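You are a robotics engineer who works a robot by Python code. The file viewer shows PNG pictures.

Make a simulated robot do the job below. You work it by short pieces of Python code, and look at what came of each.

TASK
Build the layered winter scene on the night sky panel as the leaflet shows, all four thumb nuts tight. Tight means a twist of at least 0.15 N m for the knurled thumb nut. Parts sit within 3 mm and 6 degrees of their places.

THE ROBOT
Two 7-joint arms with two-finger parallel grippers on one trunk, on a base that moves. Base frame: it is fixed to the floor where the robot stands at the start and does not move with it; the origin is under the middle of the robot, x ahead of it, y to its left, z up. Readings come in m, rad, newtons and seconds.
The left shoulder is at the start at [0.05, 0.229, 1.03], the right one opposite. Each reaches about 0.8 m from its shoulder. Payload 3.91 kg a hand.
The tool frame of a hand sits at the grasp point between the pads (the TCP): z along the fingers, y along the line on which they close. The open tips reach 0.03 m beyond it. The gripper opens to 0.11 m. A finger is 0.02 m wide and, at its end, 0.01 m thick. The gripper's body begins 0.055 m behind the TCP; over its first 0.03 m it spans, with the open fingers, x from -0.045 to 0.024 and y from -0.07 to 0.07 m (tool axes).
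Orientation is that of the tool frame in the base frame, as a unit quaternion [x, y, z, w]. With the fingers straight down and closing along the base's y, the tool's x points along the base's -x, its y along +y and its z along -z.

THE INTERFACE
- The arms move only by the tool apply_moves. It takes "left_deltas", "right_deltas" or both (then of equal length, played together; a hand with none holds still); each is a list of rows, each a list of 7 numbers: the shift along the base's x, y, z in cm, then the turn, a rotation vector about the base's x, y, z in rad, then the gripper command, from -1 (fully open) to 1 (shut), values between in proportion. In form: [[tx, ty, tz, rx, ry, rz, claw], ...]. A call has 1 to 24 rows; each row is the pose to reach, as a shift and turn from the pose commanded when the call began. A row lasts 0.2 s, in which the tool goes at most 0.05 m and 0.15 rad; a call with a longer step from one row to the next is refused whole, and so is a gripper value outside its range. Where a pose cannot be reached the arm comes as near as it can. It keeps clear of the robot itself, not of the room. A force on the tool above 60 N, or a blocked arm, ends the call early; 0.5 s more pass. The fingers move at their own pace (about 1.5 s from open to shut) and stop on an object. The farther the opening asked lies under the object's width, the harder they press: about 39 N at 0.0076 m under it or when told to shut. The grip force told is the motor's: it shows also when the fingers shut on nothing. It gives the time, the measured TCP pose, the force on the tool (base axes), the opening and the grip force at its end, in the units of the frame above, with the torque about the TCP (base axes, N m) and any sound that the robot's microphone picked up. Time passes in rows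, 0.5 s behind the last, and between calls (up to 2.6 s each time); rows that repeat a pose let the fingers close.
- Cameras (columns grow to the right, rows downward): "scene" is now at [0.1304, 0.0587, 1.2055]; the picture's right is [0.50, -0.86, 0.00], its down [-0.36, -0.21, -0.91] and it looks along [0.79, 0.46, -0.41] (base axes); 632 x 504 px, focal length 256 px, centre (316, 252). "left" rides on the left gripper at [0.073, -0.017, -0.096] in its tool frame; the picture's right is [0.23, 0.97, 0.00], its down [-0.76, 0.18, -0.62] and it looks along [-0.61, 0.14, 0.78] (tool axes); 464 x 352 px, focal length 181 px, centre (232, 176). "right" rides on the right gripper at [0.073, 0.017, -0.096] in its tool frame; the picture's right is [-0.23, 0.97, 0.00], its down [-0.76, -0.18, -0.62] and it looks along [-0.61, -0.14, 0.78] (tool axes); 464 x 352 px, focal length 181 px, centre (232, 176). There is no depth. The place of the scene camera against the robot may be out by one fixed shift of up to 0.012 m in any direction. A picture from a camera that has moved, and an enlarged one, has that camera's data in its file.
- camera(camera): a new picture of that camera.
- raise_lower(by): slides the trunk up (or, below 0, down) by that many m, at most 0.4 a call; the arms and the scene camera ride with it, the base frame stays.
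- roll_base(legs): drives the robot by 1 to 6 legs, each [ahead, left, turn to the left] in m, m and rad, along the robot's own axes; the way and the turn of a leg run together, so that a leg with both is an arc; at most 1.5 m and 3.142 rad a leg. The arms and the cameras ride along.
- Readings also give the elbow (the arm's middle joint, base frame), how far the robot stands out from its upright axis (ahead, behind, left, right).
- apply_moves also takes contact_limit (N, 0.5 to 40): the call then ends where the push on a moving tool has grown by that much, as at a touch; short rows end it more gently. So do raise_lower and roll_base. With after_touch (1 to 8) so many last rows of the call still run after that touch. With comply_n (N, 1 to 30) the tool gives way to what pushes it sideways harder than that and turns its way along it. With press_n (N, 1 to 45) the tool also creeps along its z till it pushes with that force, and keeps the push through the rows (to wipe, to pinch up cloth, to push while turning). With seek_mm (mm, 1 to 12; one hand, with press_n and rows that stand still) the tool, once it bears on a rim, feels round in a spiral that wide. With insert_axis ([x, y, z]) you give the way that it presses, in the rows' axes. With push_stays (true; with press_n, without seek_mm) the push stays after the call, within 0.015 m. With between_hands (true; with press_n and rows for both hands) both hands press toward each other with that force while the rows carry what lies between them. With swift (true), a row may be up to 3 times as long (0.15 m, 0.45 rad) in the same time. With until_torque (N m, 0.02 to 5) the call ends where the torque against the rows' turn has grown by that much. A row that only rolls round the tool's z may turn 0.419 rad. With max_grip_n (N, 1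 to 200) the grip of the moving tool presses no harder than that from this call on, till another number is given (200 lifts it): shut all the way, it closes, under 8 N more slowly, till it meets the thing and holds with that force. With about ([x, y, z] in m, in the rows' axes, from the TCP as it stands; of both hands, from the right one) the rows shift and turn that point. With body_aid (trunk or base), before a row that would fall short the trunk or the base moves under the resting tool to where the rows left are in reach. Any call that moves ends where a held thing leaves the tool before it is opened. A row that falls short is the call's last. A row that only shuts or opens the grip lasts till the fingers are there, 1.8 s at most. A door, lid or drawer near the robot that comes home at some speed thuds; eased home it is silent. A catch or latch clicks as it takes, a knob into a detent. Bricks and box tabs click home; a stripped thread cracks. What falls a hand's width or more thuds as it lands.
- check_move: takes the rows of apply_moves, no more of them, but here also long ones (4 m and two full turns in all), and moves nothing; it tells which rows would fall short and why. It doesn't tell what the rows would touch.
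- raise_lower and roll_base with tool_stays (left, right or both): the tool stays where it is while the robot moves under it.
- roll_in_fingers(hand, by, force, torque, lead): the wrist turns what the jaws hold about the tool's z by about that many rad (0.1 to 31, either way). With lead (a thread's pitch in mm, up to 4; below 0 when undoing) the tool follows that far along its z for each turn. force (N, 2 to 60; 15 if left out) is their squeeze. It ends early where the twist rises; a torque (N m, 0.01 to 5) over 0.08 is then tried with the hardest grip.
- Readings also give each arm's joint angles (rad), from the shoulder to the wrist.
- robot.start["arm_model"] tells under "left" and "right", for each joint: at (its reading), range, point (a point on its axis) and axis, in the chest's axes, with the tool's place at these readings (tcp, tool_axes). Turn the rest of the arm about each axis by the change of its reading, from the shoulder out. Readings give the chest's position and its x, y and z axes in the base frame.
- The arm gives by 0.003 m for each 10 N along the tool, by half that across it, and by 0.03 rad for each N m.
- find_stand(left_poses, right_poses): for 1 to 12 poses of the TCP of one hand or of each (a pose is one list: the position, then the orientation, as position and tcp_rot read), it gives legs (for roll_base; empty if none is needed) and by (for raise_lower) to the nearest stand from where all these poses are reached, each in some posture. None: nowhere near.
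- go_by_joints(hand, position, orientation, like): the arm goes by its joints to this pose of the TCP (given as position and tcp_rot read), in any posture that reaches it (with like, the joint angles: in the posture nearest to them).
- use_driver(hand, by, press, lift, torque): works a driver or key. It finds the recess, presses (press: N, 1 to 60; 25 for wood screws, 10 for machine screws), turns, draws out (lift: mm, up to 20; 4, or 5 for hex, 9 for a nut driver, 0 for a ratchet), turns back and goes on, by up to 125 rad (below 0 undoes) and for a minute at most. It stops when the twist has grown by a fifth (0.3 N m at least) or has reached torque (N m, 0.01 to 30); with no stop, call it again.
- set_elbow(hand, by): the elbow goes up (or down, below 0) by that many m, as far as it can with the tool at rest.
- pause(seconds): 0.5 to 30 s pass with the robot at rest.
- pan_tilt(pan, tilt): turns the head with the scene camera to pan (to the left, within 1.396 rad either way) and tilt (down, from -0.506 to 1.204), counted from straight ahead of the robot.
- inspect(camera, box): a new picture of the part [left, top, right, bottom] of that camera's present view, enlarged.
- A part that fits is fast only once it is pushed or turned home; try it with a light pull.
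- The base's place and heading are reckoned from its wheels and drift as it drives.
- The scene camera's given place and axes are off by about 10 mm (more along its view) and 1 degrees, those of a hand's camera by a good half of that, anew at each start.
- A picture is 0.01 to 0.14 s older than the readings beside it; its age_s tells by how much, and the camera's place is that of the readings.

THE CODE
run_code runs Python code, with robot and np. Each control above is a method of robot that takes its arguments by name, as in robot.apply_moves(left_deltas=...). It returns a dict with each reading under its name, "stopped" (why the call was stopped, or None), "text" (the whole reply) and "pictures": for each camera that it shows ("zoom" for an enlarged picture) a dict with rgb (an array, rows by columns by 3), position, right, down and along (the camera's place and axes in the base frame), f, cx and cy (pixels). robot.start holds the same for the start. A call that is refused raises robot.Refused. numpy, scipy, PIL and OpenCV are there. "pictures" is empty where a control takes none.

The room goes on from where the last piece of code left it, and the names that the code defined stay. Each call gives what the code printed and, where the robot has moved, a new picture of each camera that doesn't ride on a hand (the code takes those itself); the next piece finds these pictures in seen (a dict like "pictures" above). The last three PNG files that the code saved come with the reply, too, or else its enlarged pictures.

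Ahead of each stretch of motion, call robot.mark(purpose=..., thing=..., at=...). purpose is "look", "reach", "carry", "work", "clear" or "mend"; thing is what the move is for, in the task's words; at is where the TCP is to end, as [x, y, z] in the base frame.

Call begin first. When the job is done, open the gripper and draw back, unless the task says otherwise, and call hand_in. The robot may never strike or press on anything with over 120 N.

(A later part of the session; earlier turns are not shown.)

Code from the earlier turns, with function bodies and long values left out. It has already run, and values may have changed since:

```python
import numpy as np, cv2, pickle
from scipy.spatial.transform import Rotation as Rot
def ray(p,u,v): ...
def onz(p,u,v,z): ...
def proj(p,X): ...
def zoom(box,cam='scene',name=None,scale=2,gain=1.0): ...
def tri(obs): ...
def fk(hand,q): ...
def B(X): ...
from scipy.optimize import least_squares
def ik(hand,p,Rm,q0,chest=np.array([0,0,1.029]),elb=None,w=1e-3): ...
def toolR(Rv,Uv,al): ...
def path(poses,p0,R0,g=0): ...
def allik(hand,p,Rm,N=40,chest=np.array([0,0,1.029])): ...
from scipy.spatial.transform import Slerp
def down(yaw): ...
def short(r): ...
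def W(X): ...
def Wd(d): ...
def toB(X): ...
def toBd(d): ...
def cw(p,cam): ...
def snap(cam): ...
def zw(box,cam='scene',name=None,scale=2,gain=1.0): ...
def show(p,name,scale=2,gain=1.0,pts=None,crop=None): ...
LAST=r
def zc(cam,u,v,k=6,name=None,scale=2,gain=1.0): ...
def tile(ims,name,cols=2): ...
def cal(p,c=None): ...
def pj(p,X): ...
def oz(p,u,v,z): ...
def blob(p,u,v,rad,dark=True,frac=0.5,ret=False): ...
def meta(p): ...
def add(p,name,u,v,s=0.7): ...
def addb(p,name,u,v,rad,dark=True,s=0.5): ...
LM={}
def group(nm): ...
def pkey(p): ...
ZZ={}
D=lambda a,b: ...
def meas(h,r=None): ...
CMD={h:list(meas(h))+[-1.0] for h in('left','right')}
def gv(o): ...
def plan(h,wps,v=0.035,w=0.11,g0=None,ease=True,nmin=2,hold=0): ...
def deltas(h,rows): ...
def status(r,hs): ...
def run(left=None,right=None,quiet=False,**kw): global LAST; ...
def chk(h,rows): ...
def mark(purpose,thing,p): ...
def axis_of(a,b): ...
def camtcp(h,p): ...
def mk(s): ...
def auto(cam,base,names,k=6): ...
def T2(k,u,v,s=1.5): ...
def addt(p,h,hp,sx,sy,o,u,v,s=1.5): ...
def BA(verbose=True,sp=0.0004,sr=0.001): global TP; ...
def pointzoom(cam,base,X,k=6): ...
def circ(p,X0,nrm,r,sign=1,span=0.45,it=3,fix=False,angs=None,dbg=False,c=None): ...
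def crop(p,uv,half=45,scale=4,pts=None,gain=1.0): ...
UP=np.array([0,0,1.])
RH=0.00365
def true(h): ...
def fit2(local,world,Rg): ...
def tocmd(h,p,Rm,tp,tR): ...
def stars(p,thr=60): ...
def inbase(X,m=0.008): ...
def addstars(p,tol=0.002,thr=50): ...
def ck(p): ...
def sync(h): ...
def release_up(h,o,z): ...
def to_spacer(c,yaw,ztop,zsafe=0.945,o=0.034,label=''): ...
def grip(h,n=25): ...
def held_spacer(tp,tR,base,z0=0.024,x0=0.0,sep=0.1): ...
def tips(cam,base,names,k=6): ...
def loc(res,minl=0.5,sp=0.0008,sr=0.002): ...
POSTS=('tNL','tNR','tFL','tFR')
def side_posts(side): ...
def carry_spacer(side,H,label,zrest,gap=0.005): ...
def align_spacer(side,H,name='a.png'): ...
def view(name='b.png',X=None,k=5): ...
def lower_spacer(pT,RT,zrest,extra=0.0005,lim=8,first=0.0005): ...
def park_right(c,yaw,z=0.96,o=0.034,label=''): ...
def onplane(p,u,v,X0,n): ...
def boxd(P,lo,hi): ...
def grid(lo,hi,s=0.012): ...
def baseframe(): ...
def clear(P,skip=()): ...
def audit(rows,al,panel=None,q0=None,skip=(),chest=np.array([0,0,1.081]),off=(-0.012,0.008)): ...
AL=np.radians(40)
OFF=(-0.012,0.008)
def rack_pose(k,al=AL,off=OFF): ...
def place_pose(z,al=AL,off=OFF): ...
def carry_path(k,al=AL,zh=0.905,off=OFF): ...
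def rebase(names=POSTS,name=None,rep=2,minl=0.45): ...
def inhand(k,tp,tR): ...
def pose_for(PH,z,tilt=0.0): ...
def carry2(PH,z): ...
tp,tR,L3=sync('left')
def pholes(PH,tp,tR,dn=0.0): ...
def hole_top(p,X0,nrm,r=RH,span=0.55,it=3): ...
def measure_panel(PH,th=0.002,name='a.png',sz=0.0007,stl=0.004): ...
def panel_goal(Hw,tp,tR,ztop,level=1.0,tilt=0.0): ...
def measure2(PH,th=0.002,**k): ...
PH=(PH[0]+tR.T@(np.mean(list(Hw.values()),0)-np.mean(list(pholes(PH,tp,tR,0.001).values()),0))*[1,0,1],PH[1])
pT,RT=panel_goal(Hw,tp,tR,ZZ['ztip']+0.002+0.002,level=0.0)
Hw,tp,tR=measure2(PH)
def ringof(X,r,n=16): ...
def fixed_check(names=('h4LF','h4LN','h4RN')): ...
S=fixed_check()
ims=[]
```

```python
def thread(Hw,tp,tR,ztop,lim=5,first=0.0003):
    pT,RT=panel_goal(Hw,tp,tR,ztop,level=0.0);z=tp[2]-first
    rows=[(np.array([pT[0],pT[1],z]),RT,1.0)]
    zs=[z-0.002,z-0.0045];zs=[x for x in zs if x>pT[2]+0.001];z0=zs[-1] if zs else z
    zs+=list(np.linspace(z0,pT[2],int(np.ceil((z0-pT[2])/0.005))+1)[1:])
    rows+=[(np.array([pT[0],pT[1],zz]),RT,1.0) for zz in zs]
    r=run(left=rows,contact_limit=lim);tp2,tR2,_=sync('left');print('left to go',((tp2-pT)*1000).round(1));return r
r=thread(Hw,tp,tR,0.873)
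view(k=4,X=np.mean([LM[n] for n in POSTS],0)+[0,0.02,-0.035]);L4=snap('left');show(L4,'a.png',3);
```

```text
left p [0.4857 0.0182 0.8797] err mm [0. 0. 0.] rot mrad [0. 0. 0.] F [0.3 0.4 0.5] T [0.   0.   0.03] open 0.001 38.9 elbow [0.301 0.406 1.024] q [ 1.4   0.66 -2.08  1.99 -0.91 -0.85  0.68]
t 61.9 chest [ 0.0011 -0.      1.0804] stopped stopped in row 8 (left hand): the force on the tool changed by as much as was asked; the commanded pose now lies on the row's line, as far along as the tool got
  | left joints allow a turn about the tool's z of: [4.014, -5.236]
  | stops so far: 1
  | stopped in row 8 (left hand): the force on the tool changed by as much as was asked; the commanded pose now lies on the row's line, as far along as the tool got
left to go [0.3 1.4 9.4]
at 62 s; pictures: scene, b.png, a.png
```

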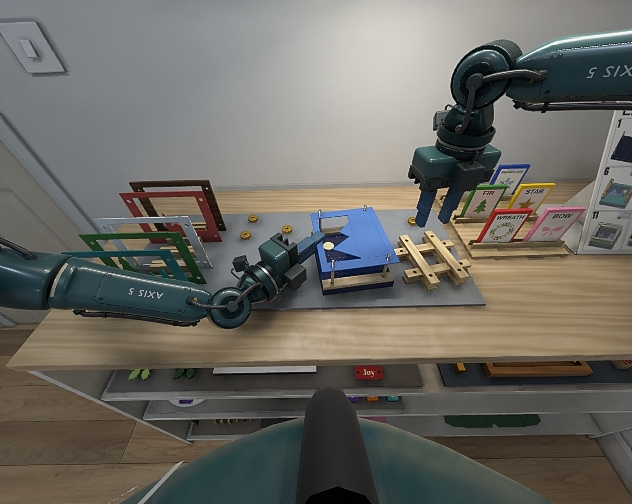

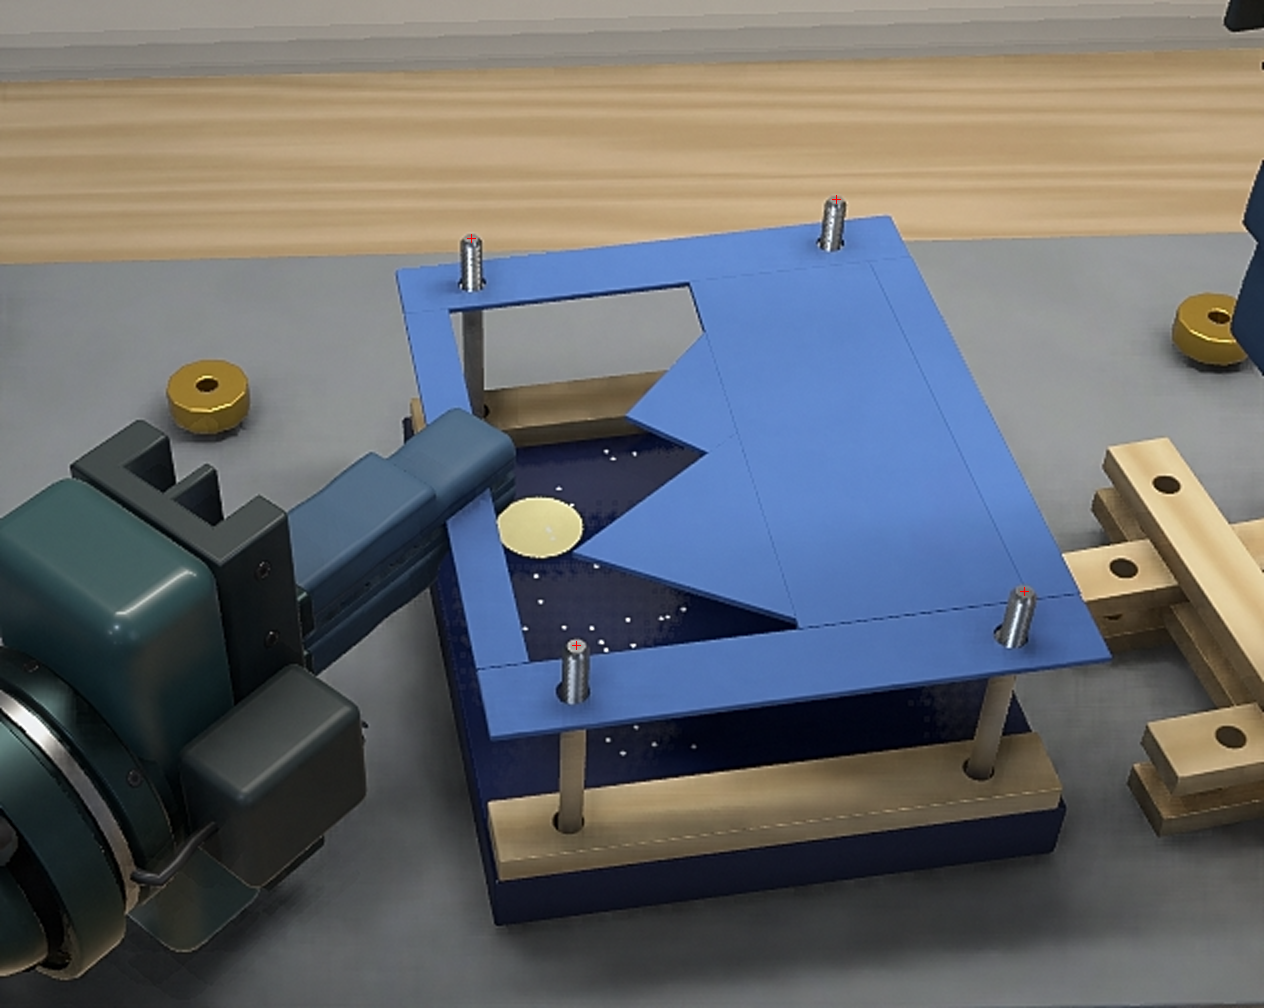

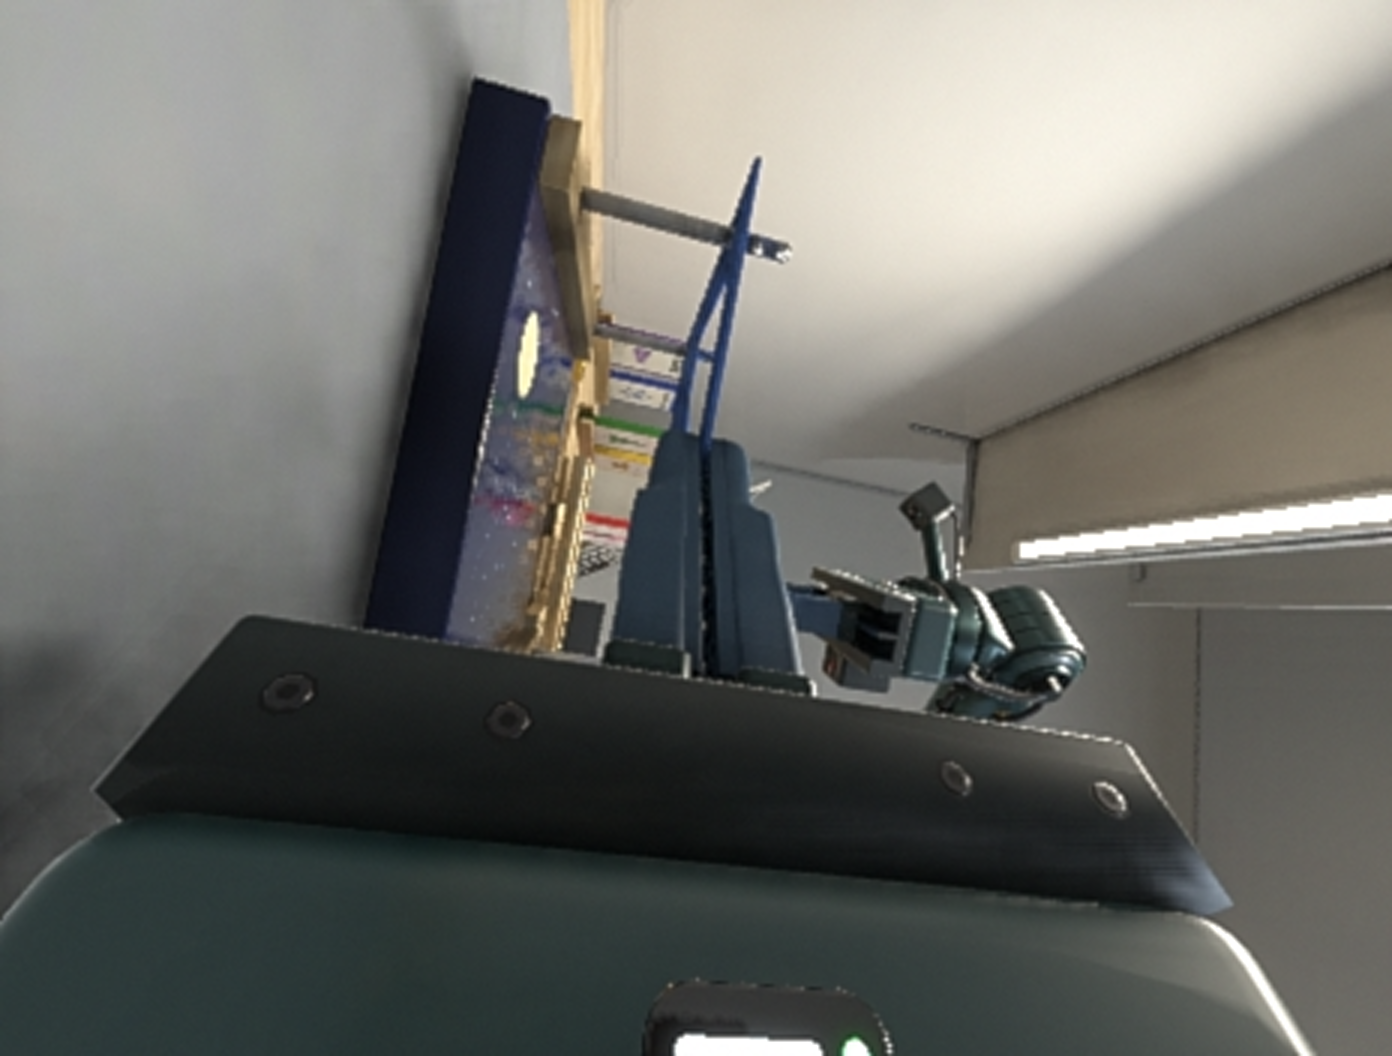

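```python
p_,R_,_=CMD['left'];p1_=p_+[0,-0.0005,0.002]
mark('clear','blue mountain panel',p1_+0.05*baseframe()[2])
r=run(left=[(p1_,R_,gv(0.01))]+[(p1_,R_,gv(0.07))]*3)
view(k=4,X=np.mean([LM[n] for n in POSTS],0)+[0,0.02,-0.035]);L4=snap('left');show(L4,'a.png',3);
```

```text
left p [0.4856 0.0187 0.8821] err mm [-1.5 -0.8 -1. ] rot mrad [3.4 1.2 1.4] F [0.9 0.5 0.4] T [-0.01  0.   -0.04] open 0.0695 0.0 elbow [0.301 0.406 1.024] q [ 1.4   0.66 -2.08  1.99 -0.9  -0.85  0.68]
t 63.5 chest [ 0.0011 -0.      1.0804] stopped None
  | left joints allow a turn about the tool's z of: [4.014, -5.236]
  | stops so far: 1
at 64 s; pictures: scene, b.png, a.png
```

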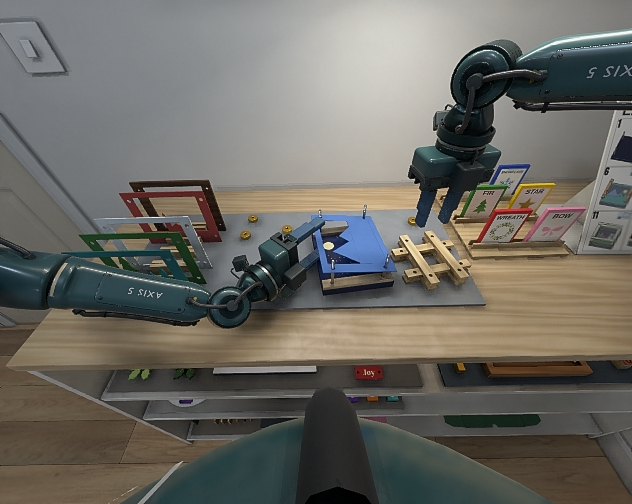

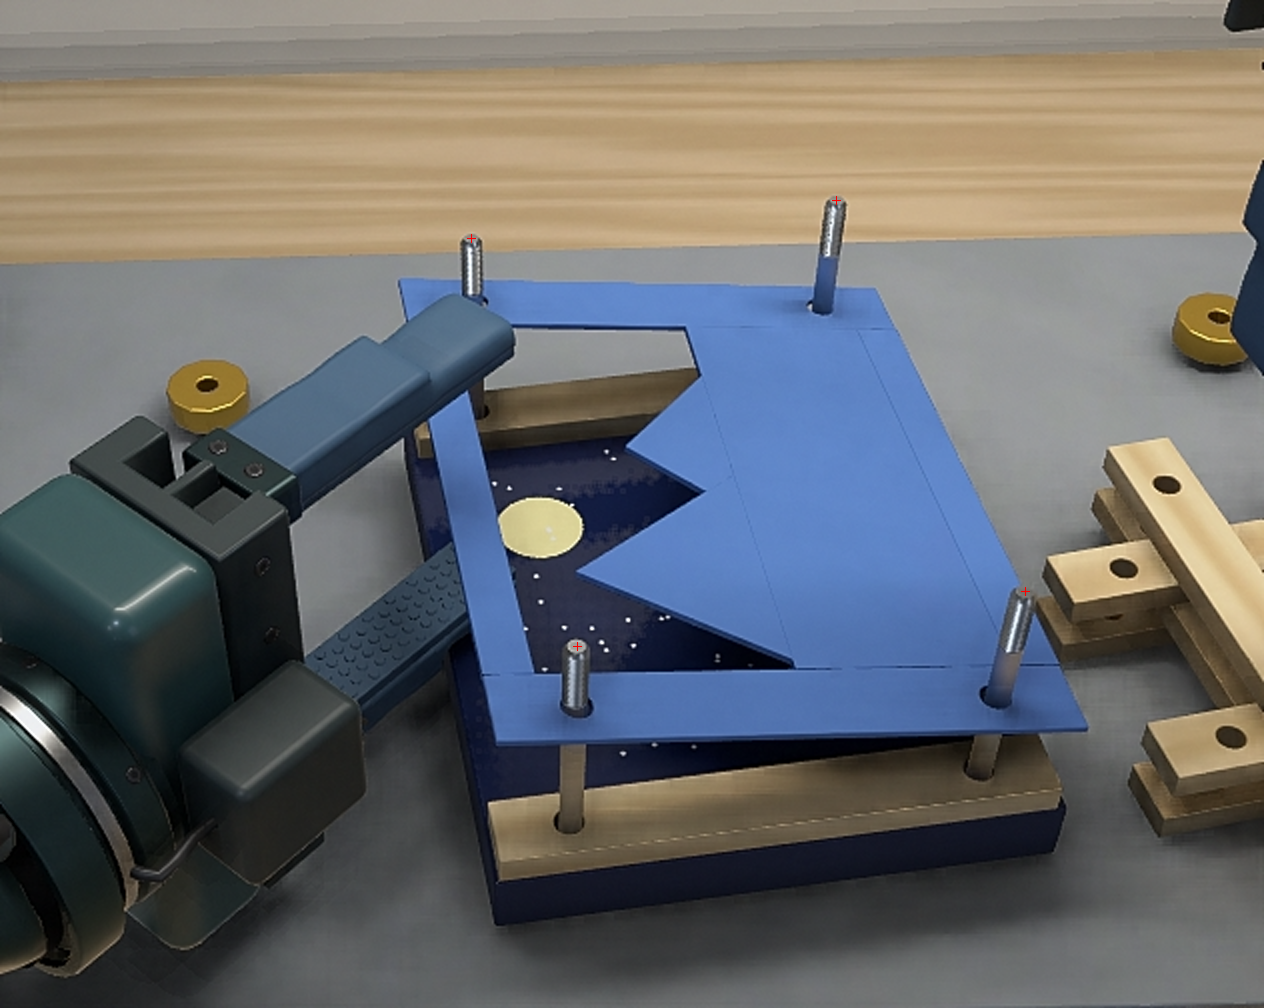

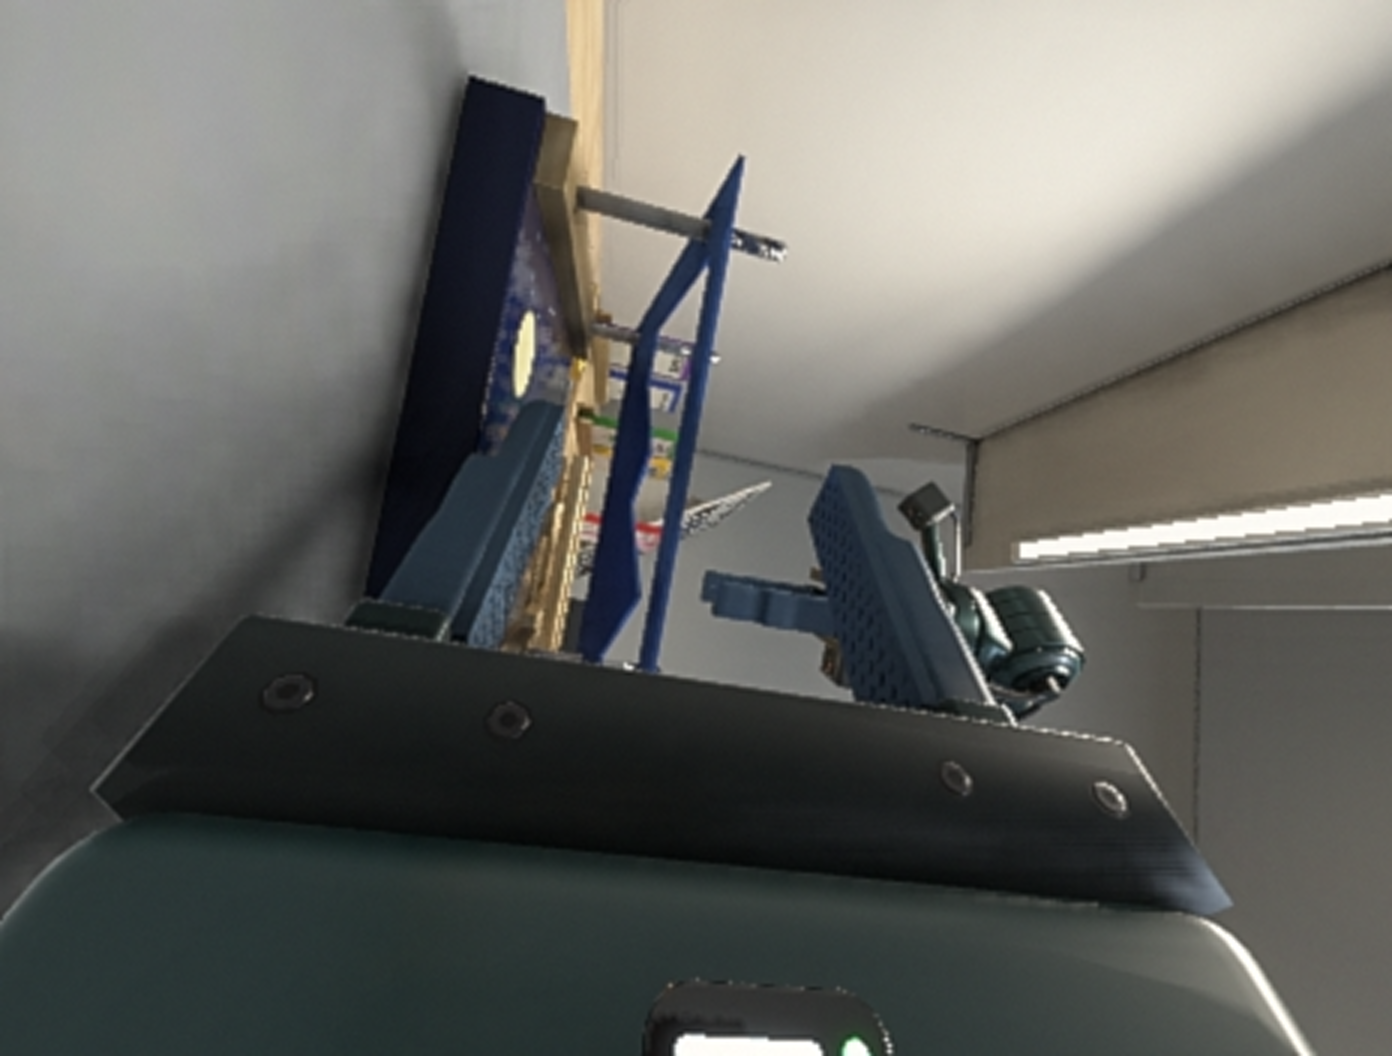

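```python
p_,R_,g_=CMD['left'];back=-0.036*R_[:,2];up=np.array([0,0,0.936-p_[2]])
mark('mend','blue mountain panel, wedged on the posts',p_+[0,0,0.004])
rows=plan('left',[(p_+back+[0,0,0.002],R_,g_),(p_+back+up*0.95,R_,g_),(p_+up+0.003*R_[:,2]*0,R_,g_)],v=0.025)
audit(rows,AL)
r=run(left=rows)
r=run(left=plan('left',[(p_+[0,0,0.006],R_,g_)],v=0.005,ease=False),contact_limit=6)
sync('left')
view(k=4,X=np.mean([LM[n] for n in POSTS],0)+[0,0.02,-0.035]);L4=snap('left');show(L4,'a.png',3);
```

```text
close: {('body', 'table'): (0.0098, 0), ('body', 'mat'): (0.0031, 0)} q [ 1.53  0.7  -2.05  2.09 -0.74 -0.81  0.61] elbow [0.297 0.416 1.062]
left p [0.4846 0.0176 0.9358] err mm [-2.5 -1.9 -0.2] rot mrad [3.1 2.6 0.2] F [-0.9  0.  -0.6] T [0.03 0.03 0.02] open 0.0695 0.1 elbow [0.301 0.414 1.062] q [ 1.52  0.7  -2.04  2.1  -0.74 -0.82  0.58]
t 65.4 chest [0.0001 0.0003 1.0825] stopped None
  | left joints allow a turn about the tool's z of: [4.014, -5.061]
  | stops so far: 1
left p [0.4865 0.0167 0.8905] err mm [-0.6 -2.8  1.4] rot mrad [ 3.7 -0.2  0.3] F [-0.5 -0.2 -0.1] T [0.01 0.01 0.01] open 0.0695 0.1 elbow [0.302 0.407 1.03 ] q [ 1.41  0.67 -2.06  2.01 -0.87 -0.84  0.65]
t 67.8 chest [0.0008 0.0005 1.0815] stopped None
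  | left joints allow a turn about the tool's z of: [4.014, -5.236]
  | stops so far: 1
at 68 s; pictures: scene, b.png, a.png
```

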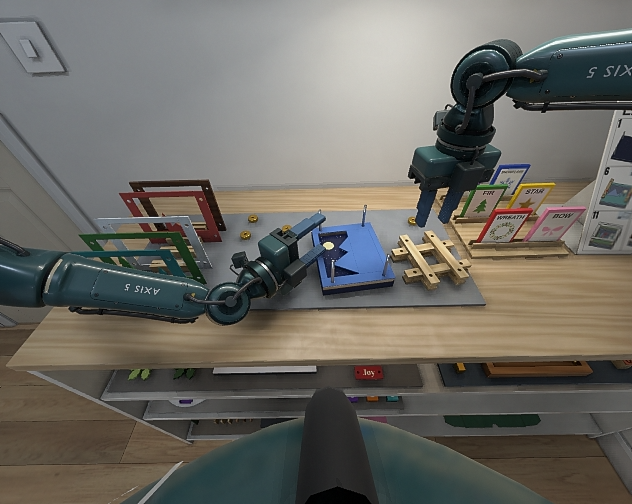

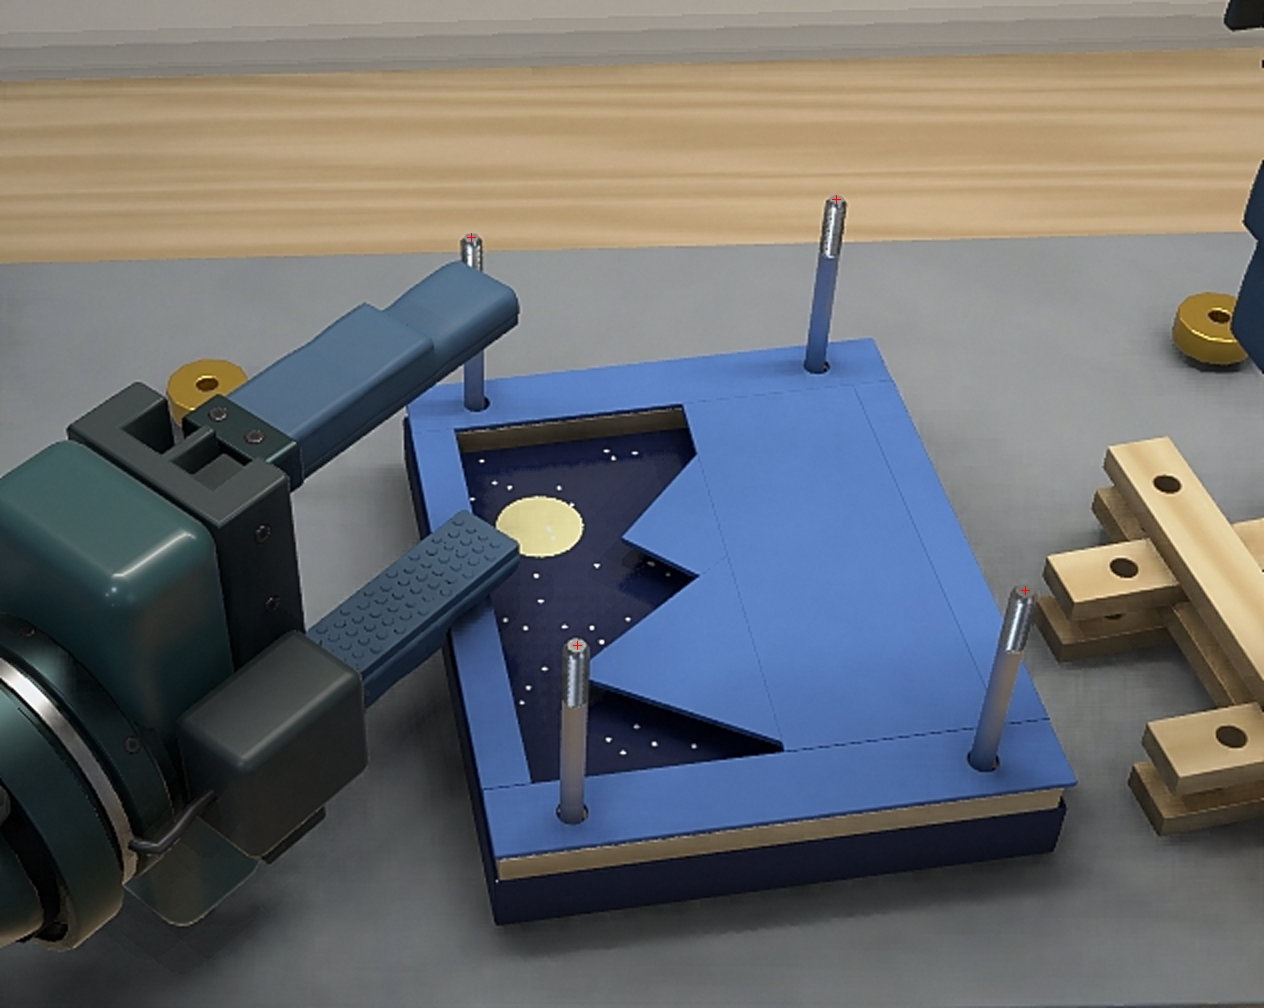

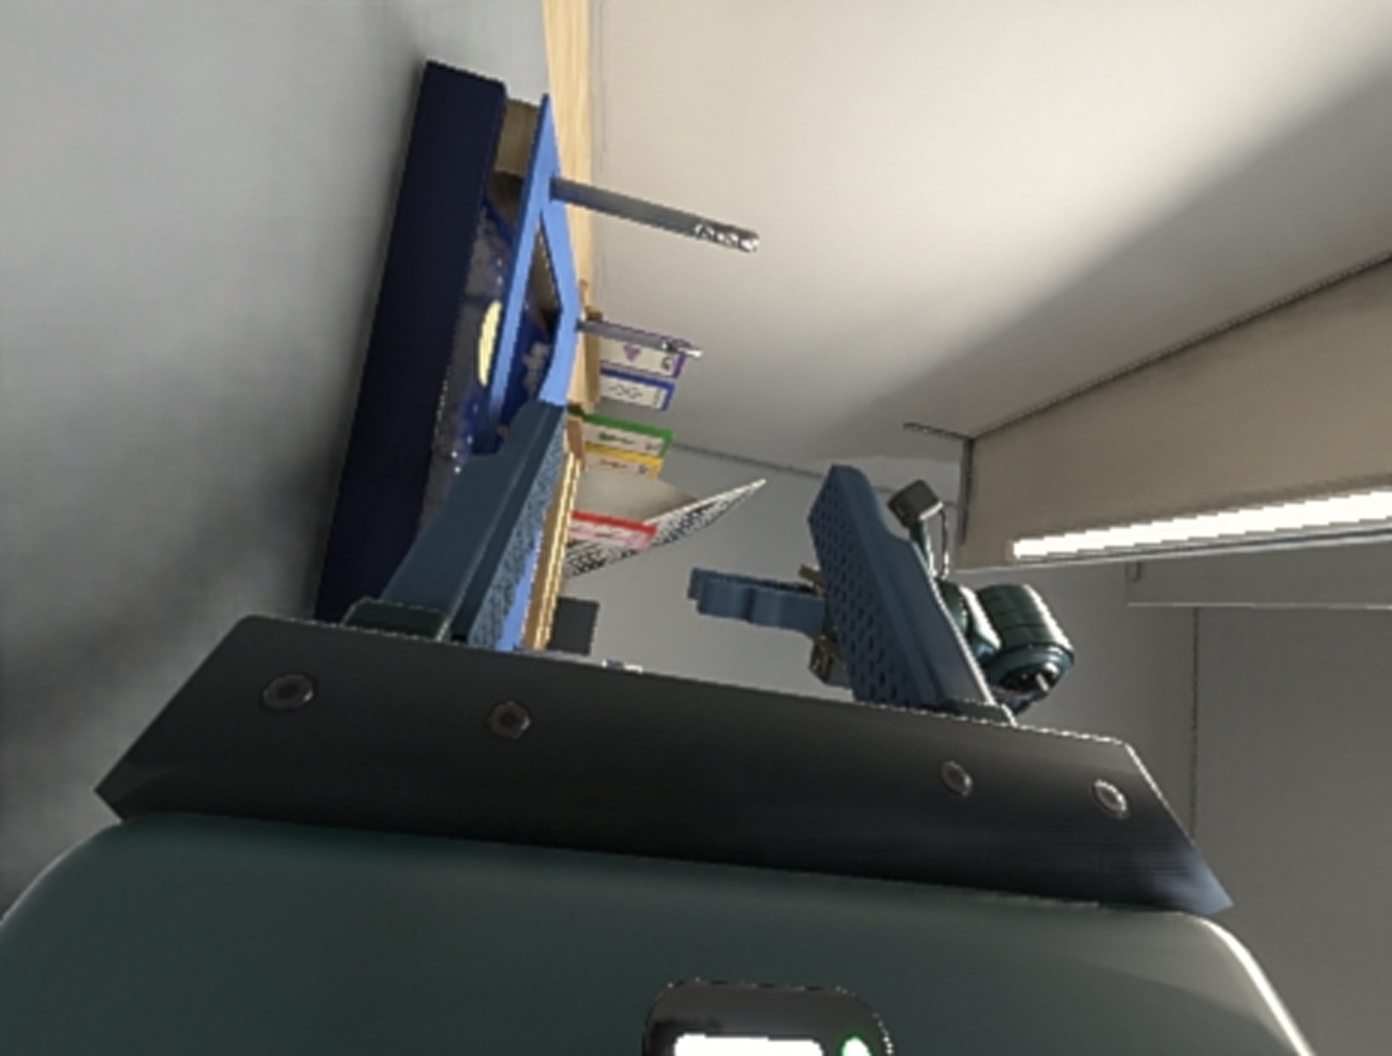

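```python
FING=lambda o: np.vstack([grid([-0.01,s*o/2,-0.05],[0.01,s*(o/2+0.012),0.03],0.01) if s>0 else grid([-0.01,-o/2-0.012,-0.05],[0.01,-o/2,0.03],0.01) for s in(1,-1)])
def left_to_rack(k,first=(),al=AL,off=OFF,o=0.022):
    pg,Rg=rack_pose(k,al,off);p_,R_,g_=CMD['left']
    if first: p_=first[-1][0];g_=first[-1][2]
    sl=Slerp([0,1],Rot.from_matrix([Rg,R_]));S_=lambda s:sl(s).as_matrix();pe=pg+[0,0.008,0.042]
    w=list(first)+[(np.array([p_[0]-0.004,p_[1]+0.008,0.955]),R_,g_),(np.array([0.8*p_[0]+0.2*pg[0],0.06,1.025]),S_(0.75),gv(o)),(np.array([0.3*p_[0]+0.7*pg[0],0.2,1.045]),S_(0.25),gv(o)),(pe+[0,-0.02,0.015],Rg,gv(o)),(pe,Rg,gv(o))]
    rows=plan('left',w,v=0.045,w=0.14);audit(rows,al)
    m=min(min(d.min() for d in clear(p+FING(0.055*(1-g))@Rm.T).values()) for p,Rm,g in rows[3:]);print('rows',len(rows),'finger clearance',round(m,4),chk('left',rows))
    return rows,pe
rows,pe=left_to_rack('teal')
```

```text
close: {('ik', 11): (np.float64(0.017319023707165728), 11), ('ik', 12): (np.float64(0.037451662935733245), 12), ('ik', 13): (np.float64(0.05763136858740973), 13), ('ik', 14): (np.float64(0.08045147445211683), 14), ('ik', 15): (np.float64(0.10444458879808254), 15), ('ik', 16): (np.float64(0.12686256423562672), 16), ('ik', 17): (np.float64(0.1471236088295413), 17), ('ik', 18): (np.float64(0.15484685360845232), 18), ('ik', 19): (np.float64(0.15409227646352672), 19)} q [ 1.94  0.9  -2.57  0.95 -2.86 -1.77  1.19] elbow [0.245 0.464 1.139]
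rows 20 finger clearance 0.0216 every row is in reach
at 68 s; pictures: scene
```

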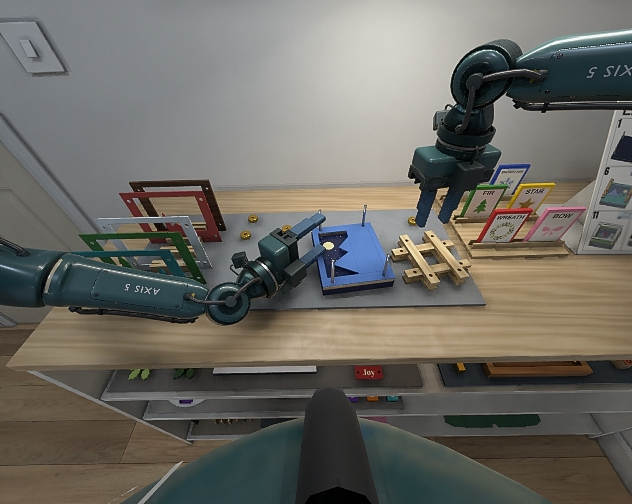

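```python
CHEST=np.array([0,0,1.081])
def jblend(pa,Ra,pb,Rb,qa0,qb0,ss):
    qa=ik('left',pa,Ra,qa0,chest=CHEST)[0];qb=ik('left',pb,Rb,qb0,chest=CHEST)[0];out=[]
    for s in ss:
        p,Rm,_,_=fk('left',(1-s)*qa+s*qb);U_,_,V_=np.linalg.svd(Rm);out.append((p+CHEST,U_@V_))
    return out,qa,qb
QR=np.array([1.55,1.0,-1.3,1.3,-1.0,1.65,-1.25])
def left_to_rack(k,first=(),al=AL,off=OFF,o=0.022):
    pg,Rg=rack_pose(k,al,off);p_,R_,g_=CMD['left']
    if first: p_=first[-1][0];g_=first[-1][2]
    pe=pg+[0,0.008,0.042];pa=np.array([p_[0]-0.004,p_[1]+0.008,0.985]);pb=pe+[0,0,0.03]
    mid,qa,qb=jblend(pa,R_,pb,Rg,np.array(LAST['left_joint angles']),QR,[0.12,0.25,0.375,0.5,0.625,0.75,0.88])
    w=list(first)+[(pa-[0,0,0.02],R_,g_)]+[(p,Rm,gv(o)) for p,Rm in mid]+[(pe+[0,0,0.015],Rg,gv(o)),(pe,Rg,gv(o))]
    rows=plan('left',w,v=0.045,w=0.14);audit(rows,al)
    m=min(min(d.min() for d in clear(p+FING(0.055*(1-g))@Rm.T).values()) for p,Rm,g in rows[3:]);print('rows',len(rows),'finger clearance',round(m,4),chk('left',rows),qa.round(2),qb.round(2))
    return rows,pe
rows,pe=left_to_rack('teal');print(np.array([x[0] for x in rows]).round(3).tolist())
```

```text
close: {} q [ 1.52  1.4  -1.31  1.7  -0.89  1.54 -1.2 ] elbow [0.122 0.531 1.082]
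rows 20 finger clearance 0.0216 every row is in reach [ 1.67  0.75 -2.04  2.17 -0.59 -0.77  0.56] [ 1.56  1.38 -1.26  1.68 -0.88  1.61 -1.15]
[[0.488, 0.02, 0.905], [0.486, 0.023, 0.934], [0.486, 0.027, 0.97], [0.49, 0.029, 0.985], [0.494, 0.032, 0.997], [0.496, 0.039, 1.001], [0.499, 0.047, 1.005], [0.499, 0.059, 1.007], [0.5, 0.072, 1.01], [0.499, 0.089, 1.011], [0.497, 0.107, 1.013], [0.494, 0.13, 1.014], [0.489, 0.153, 1.014], [0.481, 0.181, 1.015], [0.473, 0.21, 1.016], [0.459, 0.243, 1.018], [0.445, 0.277, 1.021], [0.423, 0.316, 1.016], [0.409, 0.341, 1.013], [0.409, 0.341, 0.998]]
at 68 s; pictures: scene
```

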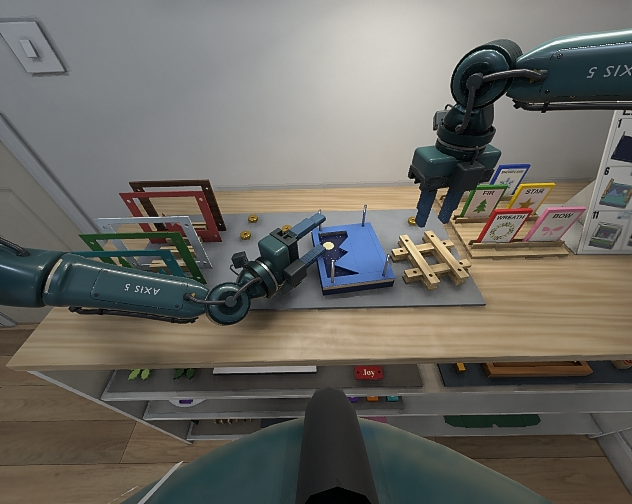

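```python
mark('reach','teal forest panel',pe)
r=run(left=rows);sync('left')
def refind(names,z):
    S=snap('scene')
    for n in names:
        X0=np.array([LM[n][0],LM[n][1],z]);p=pointzoom('scene',S,X0);a=circ(p,X0,UP,RH,span=0.7);a=circ(p,a['X'],UP,RH)
        print(n,((a['X']-X0)*1000).round(1),round(a['inl'],2),round(a['r']*1000,2))
        if a['inl']>0.85: LM[n]=a['X']
def close_on(c,ztop):
    tp,tR,_=sync('right');e=tR.T@(np.array([c[0],c[1],ztop])-tp);print('spacer in tool',(e*1000).round(1))
    assert abs(e[0])<0.005 and abs(e[1])<0.005 and abs(e[2]-0.024)<0.004
    pg=tp+tR@[0,e[1]*0.7,(e[2]-0.0238)*0.7]
    r=run(right=[(pg,tR,gv(0.028))]+[(pg,tR,1.0)]*3,max_grip_n=25,quiet=True);print('opening',r['right_opening'],r['right_finger_force'])
    tp,tR,b=sync('right');H,ps,out=held_spacer(tp,tR,b)
    assert abs(H[:,2].mean()-0.024)<0.0025 and abs(H[:,1]).max()<0.001 and min(a['inl'] for a in out)>0.8
    return H
def sink(pT,RT,gap):
    p_,R_,_=CMD['right'];Rn=Rot.from_rotvec(Rot.from_matrix(RT@R_.T).as_rotvec()*[0.3,0.3,1]).as_matrix()@R_
    return run(right=plan('right',[(pT+[0,0,0.008+gap],Rn,1.0)],v=0.003,ease=False),quiet=True)
c,yaw=axis_of('h4LF','h4LN');pg=np.array([c[0],c[1],ZZ['zh4']+0.0238])
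mark('reach','spacer (step 4, first)',pg)
r=run(right=plan('right',[(pg,down(yaw),gv(0.034))],v=0.03))
H=close_on(c,ZZ['zh4']);rebase()
ZR=ZZ['zbase']+0.010
rows=carry_spacer('far',H,'spacer (step 4, first)',ZR,gap=0.008);print(chk('right',rows))
r=run(right=rows);pT,RT=align_spacer('far',H)
```

```text
left p [0.405  0.3417 0.9995] err mm [-3.8  0.7  1. ] rot mrad [-2.4  0.5 -1.9] F [ 0.1 -0.5 -0.3] T [0.02 0.   0.05] open 0.0221 0.0 elbow [0.12  0.533 1.076] q [ 1.32  1.41 -1.09  1.72 -0.92  1.56 -1.18]
t 72.2 chest [0.001  0.0006 1.0818] stopped None
  | left joints allow a turn about the tool's z of: [1.745, -4.189]
  | stops so far: 1
right p [ 0.484  -0.1976  0.8672] err mm [-1.3 -1.9  2.8] rot mrad [-2.   0.2 -0.9] F [ 0.5  0.4 -1.1] T [0.02 0.01 0.01] open 0.0342 0.1 elbow [ 0.295 -0.408  1.156] q [ 1.9   0.67 -2.11  1.69 -1.34  1.22  0.7 ]
t 73.9 chest [0.0006 0.0014 1.0821] stopped None
  | right joints allow a turn about the tool's z of: [2.443, -3.665]
  | stops so far: 1
spacer in tool [ 0.7 -1.3 25.5]
opening 0.017 22.2
holes in tool [[51.6, 0.0, 24.3], [-48.4, -0.0, 24.3]] [1.0, 1.0] [np.float64(3.65), np.float64(3.66)]
base moved [-0.08  0.04] -0.7 mrad; res {'tNL': [0.0, 0.03], 'tNR': [0.07, 0.0], 'tFL': [-0.05, 0.03], 'tFR': [-0.03, -0.06]}
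every row is in reach
right p [ 0.582  -0.0505  0.9342] err mm [-0.8 -0.7 -2.9] rot mrad [-6.4 -4.8  7.8] F [ 0.2  0.1 -1. ] T [-0.01  0.02 -0.03] open 0.017 21.6 elbow [ 0.358 -0.251  1.141] q [ 1.78  0.13 -1.83  0.96 -1.28  1.5  -0.92]
t 79.5 chest [0.0018 0.0001 1.0801] stopped None
  | right joints allow a turn about the tool's z of: [4.014, -2.094]
  | stops so far: 1
scene tips {'tNL': ([0.0, -0.0], 0.88), 'tNR': ([0.1, -0.0], 0.85)} hand tips {'tNL': ([0.1, 1.8], 0.5), 'tNR': ([-0.9, 1.9], 0.82)}
tFL pred [-3.5  0.1 11.9] tri [-2.8 -0.9 12.2] [0.0, 0.0] 0.97 0.93
tFR pred [-3.1  0.1 12.4] tri [-2.  -0.8 12.9] [0.0001, 0.0001] 1.0 0.85
correction mm [  2.5   0.8 -12.5] mrad [ 4.   3.3 -8.5]
at 80 s; pictures: scene, a.png
```

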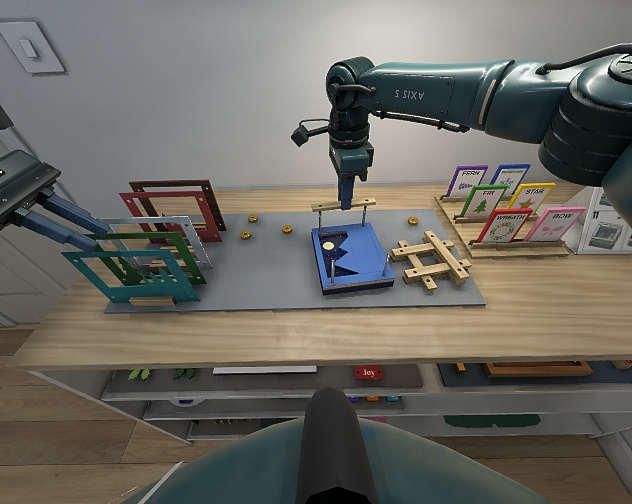

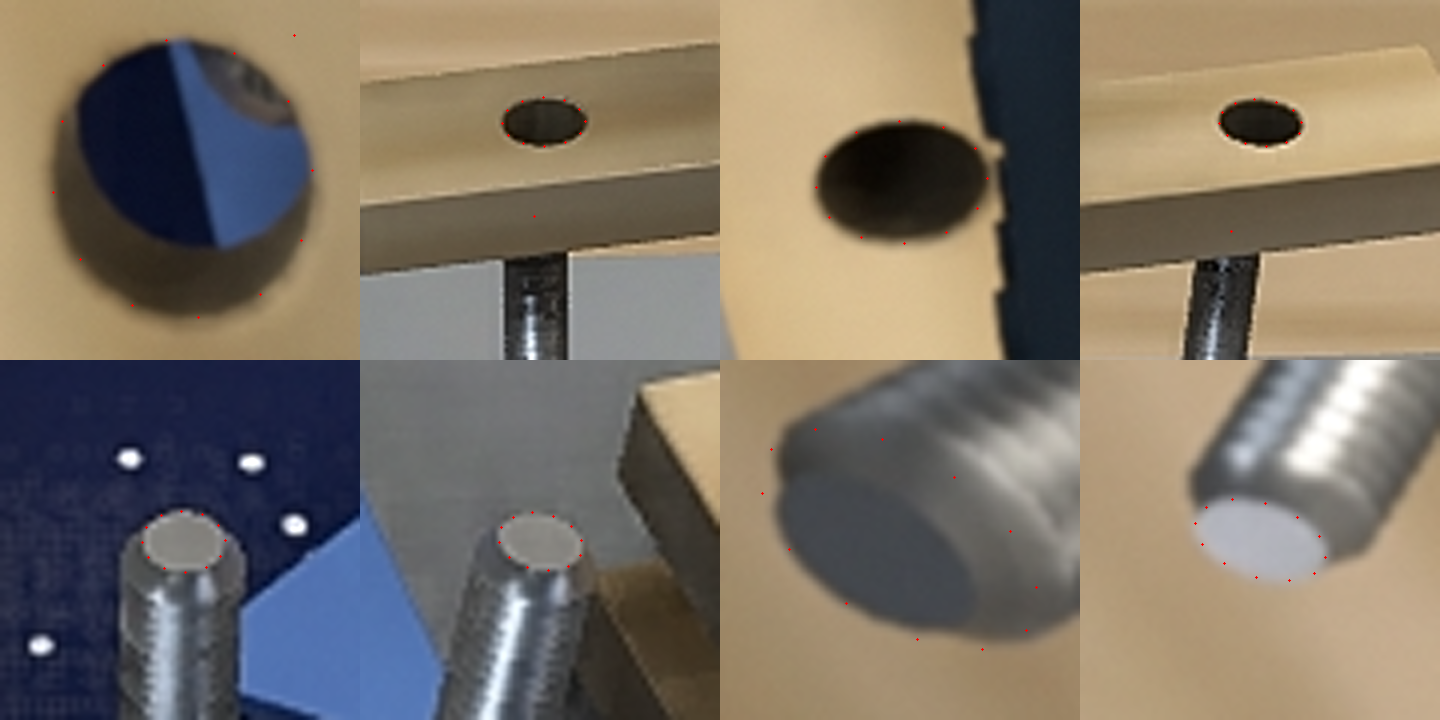

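```python
def tipfit(p,X0,c=None,rngm=0.003,r=0.002):
    q=cal(p,c);img=cv2.GaussianBlur(p['rgb'].astype(np.float32),(0,0),0.6);th=np.linspace(0,2*np.pi,36,endpoint=False);dirs=np.stack([np.cos(th),np.sin(th),0*th],1)
    def samp(P):
        uv=proj(q,P).astype(np.float32)-0.5;return cv2.remap(img,uv[...,0],uv[...,1],cv2.INTER_LINEAR,borderMode=cv2.BORDER_REPLICATE)
    g=np.arange(-rngm,rngm+1e-6,0.00015);O=np.stack(np.meshgrid(g,g),-1).reshape(-1,2);C=X0+np.c_[O,np.zeros(len(O))]
    a=samp(C[:,None]+dirs*r*0.8);b=samp(C[:,None]+dirs*r*1.2);m=samp(C[:,None]+dirs*r*0.35);mu=m.mean(1,keepdims=True)
    sc=np.sqrt(np.minimum(np.linalg.norm(b-mu,axis=2),50)).mean(1)-np.sqrt(np.minimum(np.linalg.norm(a-mu,axis=2),50)).mean(1)
    return circ(p,C[sc.argmax()],UP,r,sign=0,span=0.22,fix=True,c=c,it=2)
def align_spacer(side,H,name='a.png'):
    tp,tR,Rb_=sync('right');S=snap('scene');mine=side_posts(side);other=[n for n in POSTS if n not in mine];ims=[];hob=[]
    for n in other:
        uv=pj(Rb_,LM[n])
        if not(10<uv[0]<454 and 10<uv[1]<342): continue
        p=zc('right',uv[0],uv[1]);a=tipfit(p,LM[n]);ims.append(crop(p,a['uv'],45,4,a['ring']))
        if a['inl']>0.7 and abs(a['r']-0.002)<0.0002: hob.append((p,n,a))
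    Hs=pointzoom('scene',S,tp+tR@[0,0,0.04]);sob=[]
    for i,n in enumerate(mine):
        b=hole_top(Hs,tp+tR@H[i],UP);b=circ(Hs,b['X'],UP,RH,span=0.25);sob.append(b);ims.append(crop(Hs,b['uv']+[0,15],pts=np.vstack([b['ring'],pj(Hs,LM[n])])))
    def T(x): return tp+x[:3],Rot.from_rotvec(x[3:]).as_matrix()@tR
    def f(x,usehand=True):
        t,Rm=T(x);e=[(pj(Hs,t+Rm@H[i])-sob[i]['uv'])/0.15 for i in range(2)]
        if usehand: e+=[(pj(p,tp+tR@(Rm.T@(LM[n]-t)))-a['uv'])/1.5 for p,n,a in hob]
        return np.concatenate(e+[x/[.0012,.0012,.0012,.003,.003,.003]])
    s0=least_squares(lambda x:f(x,False),np.zeros(6),x_scale=1e-3);s=least_squares(f,np.zeros(6),x_scale=1e-3);t,Rm=T(s.x);t0,R0_=T(s0.x)
    for i,n in enumerate(mine): print(n,'read',((tp+tR@H[i]-LM[n])*1000).round(1),'scene',((t0+R0_@H[i]-LM[n])*1000).round(1),'both',((t+Rm@H[i]-LM[n])*1000).round(1),round(sob[i]['inl'],2))
    print('hand tips',[n for p,n,a in hob],'res',s.fun[:-6].round(1))
    p=pointzoom('right',Rb_,tp+tR@H[0]);back=lambda X: tp+tR@(Rm.T@(X-t))
    ims.append(crop(p,pj(p,tp+tR@H[0]),45,4,pj(p,[back(X) for X in ringof(LM[mine[0]],0.002)+ringof(LM[mine[0]]-[0,0,0.001],0.003)])));tile(ims,name,5)
    CMD['right'][0]=t.copy();CMD['right'][1]=Rm.copy()
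    pT,RT=fit2(H,[LM[n] for n in mine],down(np.arctan2(Rm[1,0],Rm[0,0])));print('correction mm',((pT-t)*1000).round(1),'mrad',(Rot.from_matrix(RT@Rm.T).as_rotvec()*1000).round(1))
    return pT,RT
pT,RT=align_spacer('far',H)
```

```text
tFL read [-3.5  0.1 11.9] scene [-2.8 -0.9 12.1] both [-2.8 -0.9 12.1] 0.94
tFR read [-3.1  0.1 12.4] scene [-2.1 -0.8 13. ] both [-2.1 -0.8 13. ] 0.83
hand tips ['tNL', 'tNR'] res [-0.1 -0.3 -0.   0.4 -0.4 -0.   0.6 -0.4]
correction mm [  2.5   0.7 -12.6] mrad [ 7.6  4.6 -7.2]
at 80 s; pictures: a.png
```

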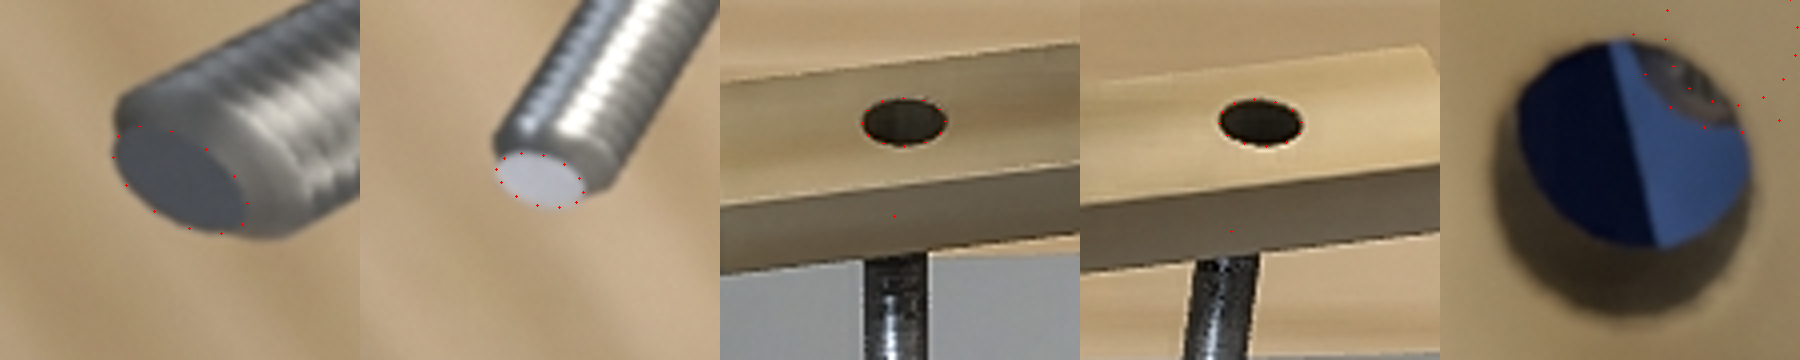

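```python
def finish_spacer(side,H,pT,RT,zrest):
    for k in range(2):
        gapnow=CMD['right'][0][2]-pT[2]-0.008;off=np.linalg.norm((CMD['right'][0]-pT)[:2])+0.05*abs(Rot.from_matrix(RT@CMD['right'][1].T).as_rotvec()[2])
        if off<(0.0006 if k==0 else 0.0013) and gapnow<0.006: break
        sink(pT,RT,min(0.0018,max(gapnow-0.0005,0.001)));pT,RT=align_spacer(side,H)
    return lower_spacer(pT,RT,zrest,first=0.0003,lim=8)
r=finish_spacer('far',H,pT,RT,ZR);view();
```

```text
tFL read [ 1.8 -0.1  8.8] scene [ 1.  -0.   9.8] both [ 0.7 -0.  10. ] 0.88
tFR read [ 1.3 -0.1  9. ] scene [ 0.7 -0.1 10.5] both [ 0.4 -0.  10.7] 0.9
hand tips ['tNL', 'tNR'] res [-0.5 -0.4  0.3  0.5 -0.7 -0.2  0.3 -0.5]
correction mm [ -0.6  -0.2 -10.4] mrad [ 7.3 -2.9  3.2]
right p [ 0.5838 -0.0499  0.9117] err mm [0. 0. 0.] rot mrad [0. 0. 0.] F [-4.7  0.   0.8] T [-0.01  0.05  0.01] open 0.017 21.5 elbow [ 0.356 -0.244  1.124] q [ 1.73  0.12 -1.84  0.93 -1.29  1.48 -0.93]
t 82.2 chest [0.0014 0.     1.08  ] stopped stopped in row 8 (right hand): the force on the tool changed by as much as was asked; the commanded pose now lies on the row's line, as far along as the tool got
  | right joints allow a turn about the tool's z of: [4.014, -2.094]
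  | stops so far: 1
  | stopped in row 8 (right hand): the force on the tool changed by as much as was asked; the commanded pose now lies on the row's line, as far along as the tool got
left to go mm 39.5 xy drift [1.1 0.7]
at 82 s; pictures: scene, a.png, b.png
```

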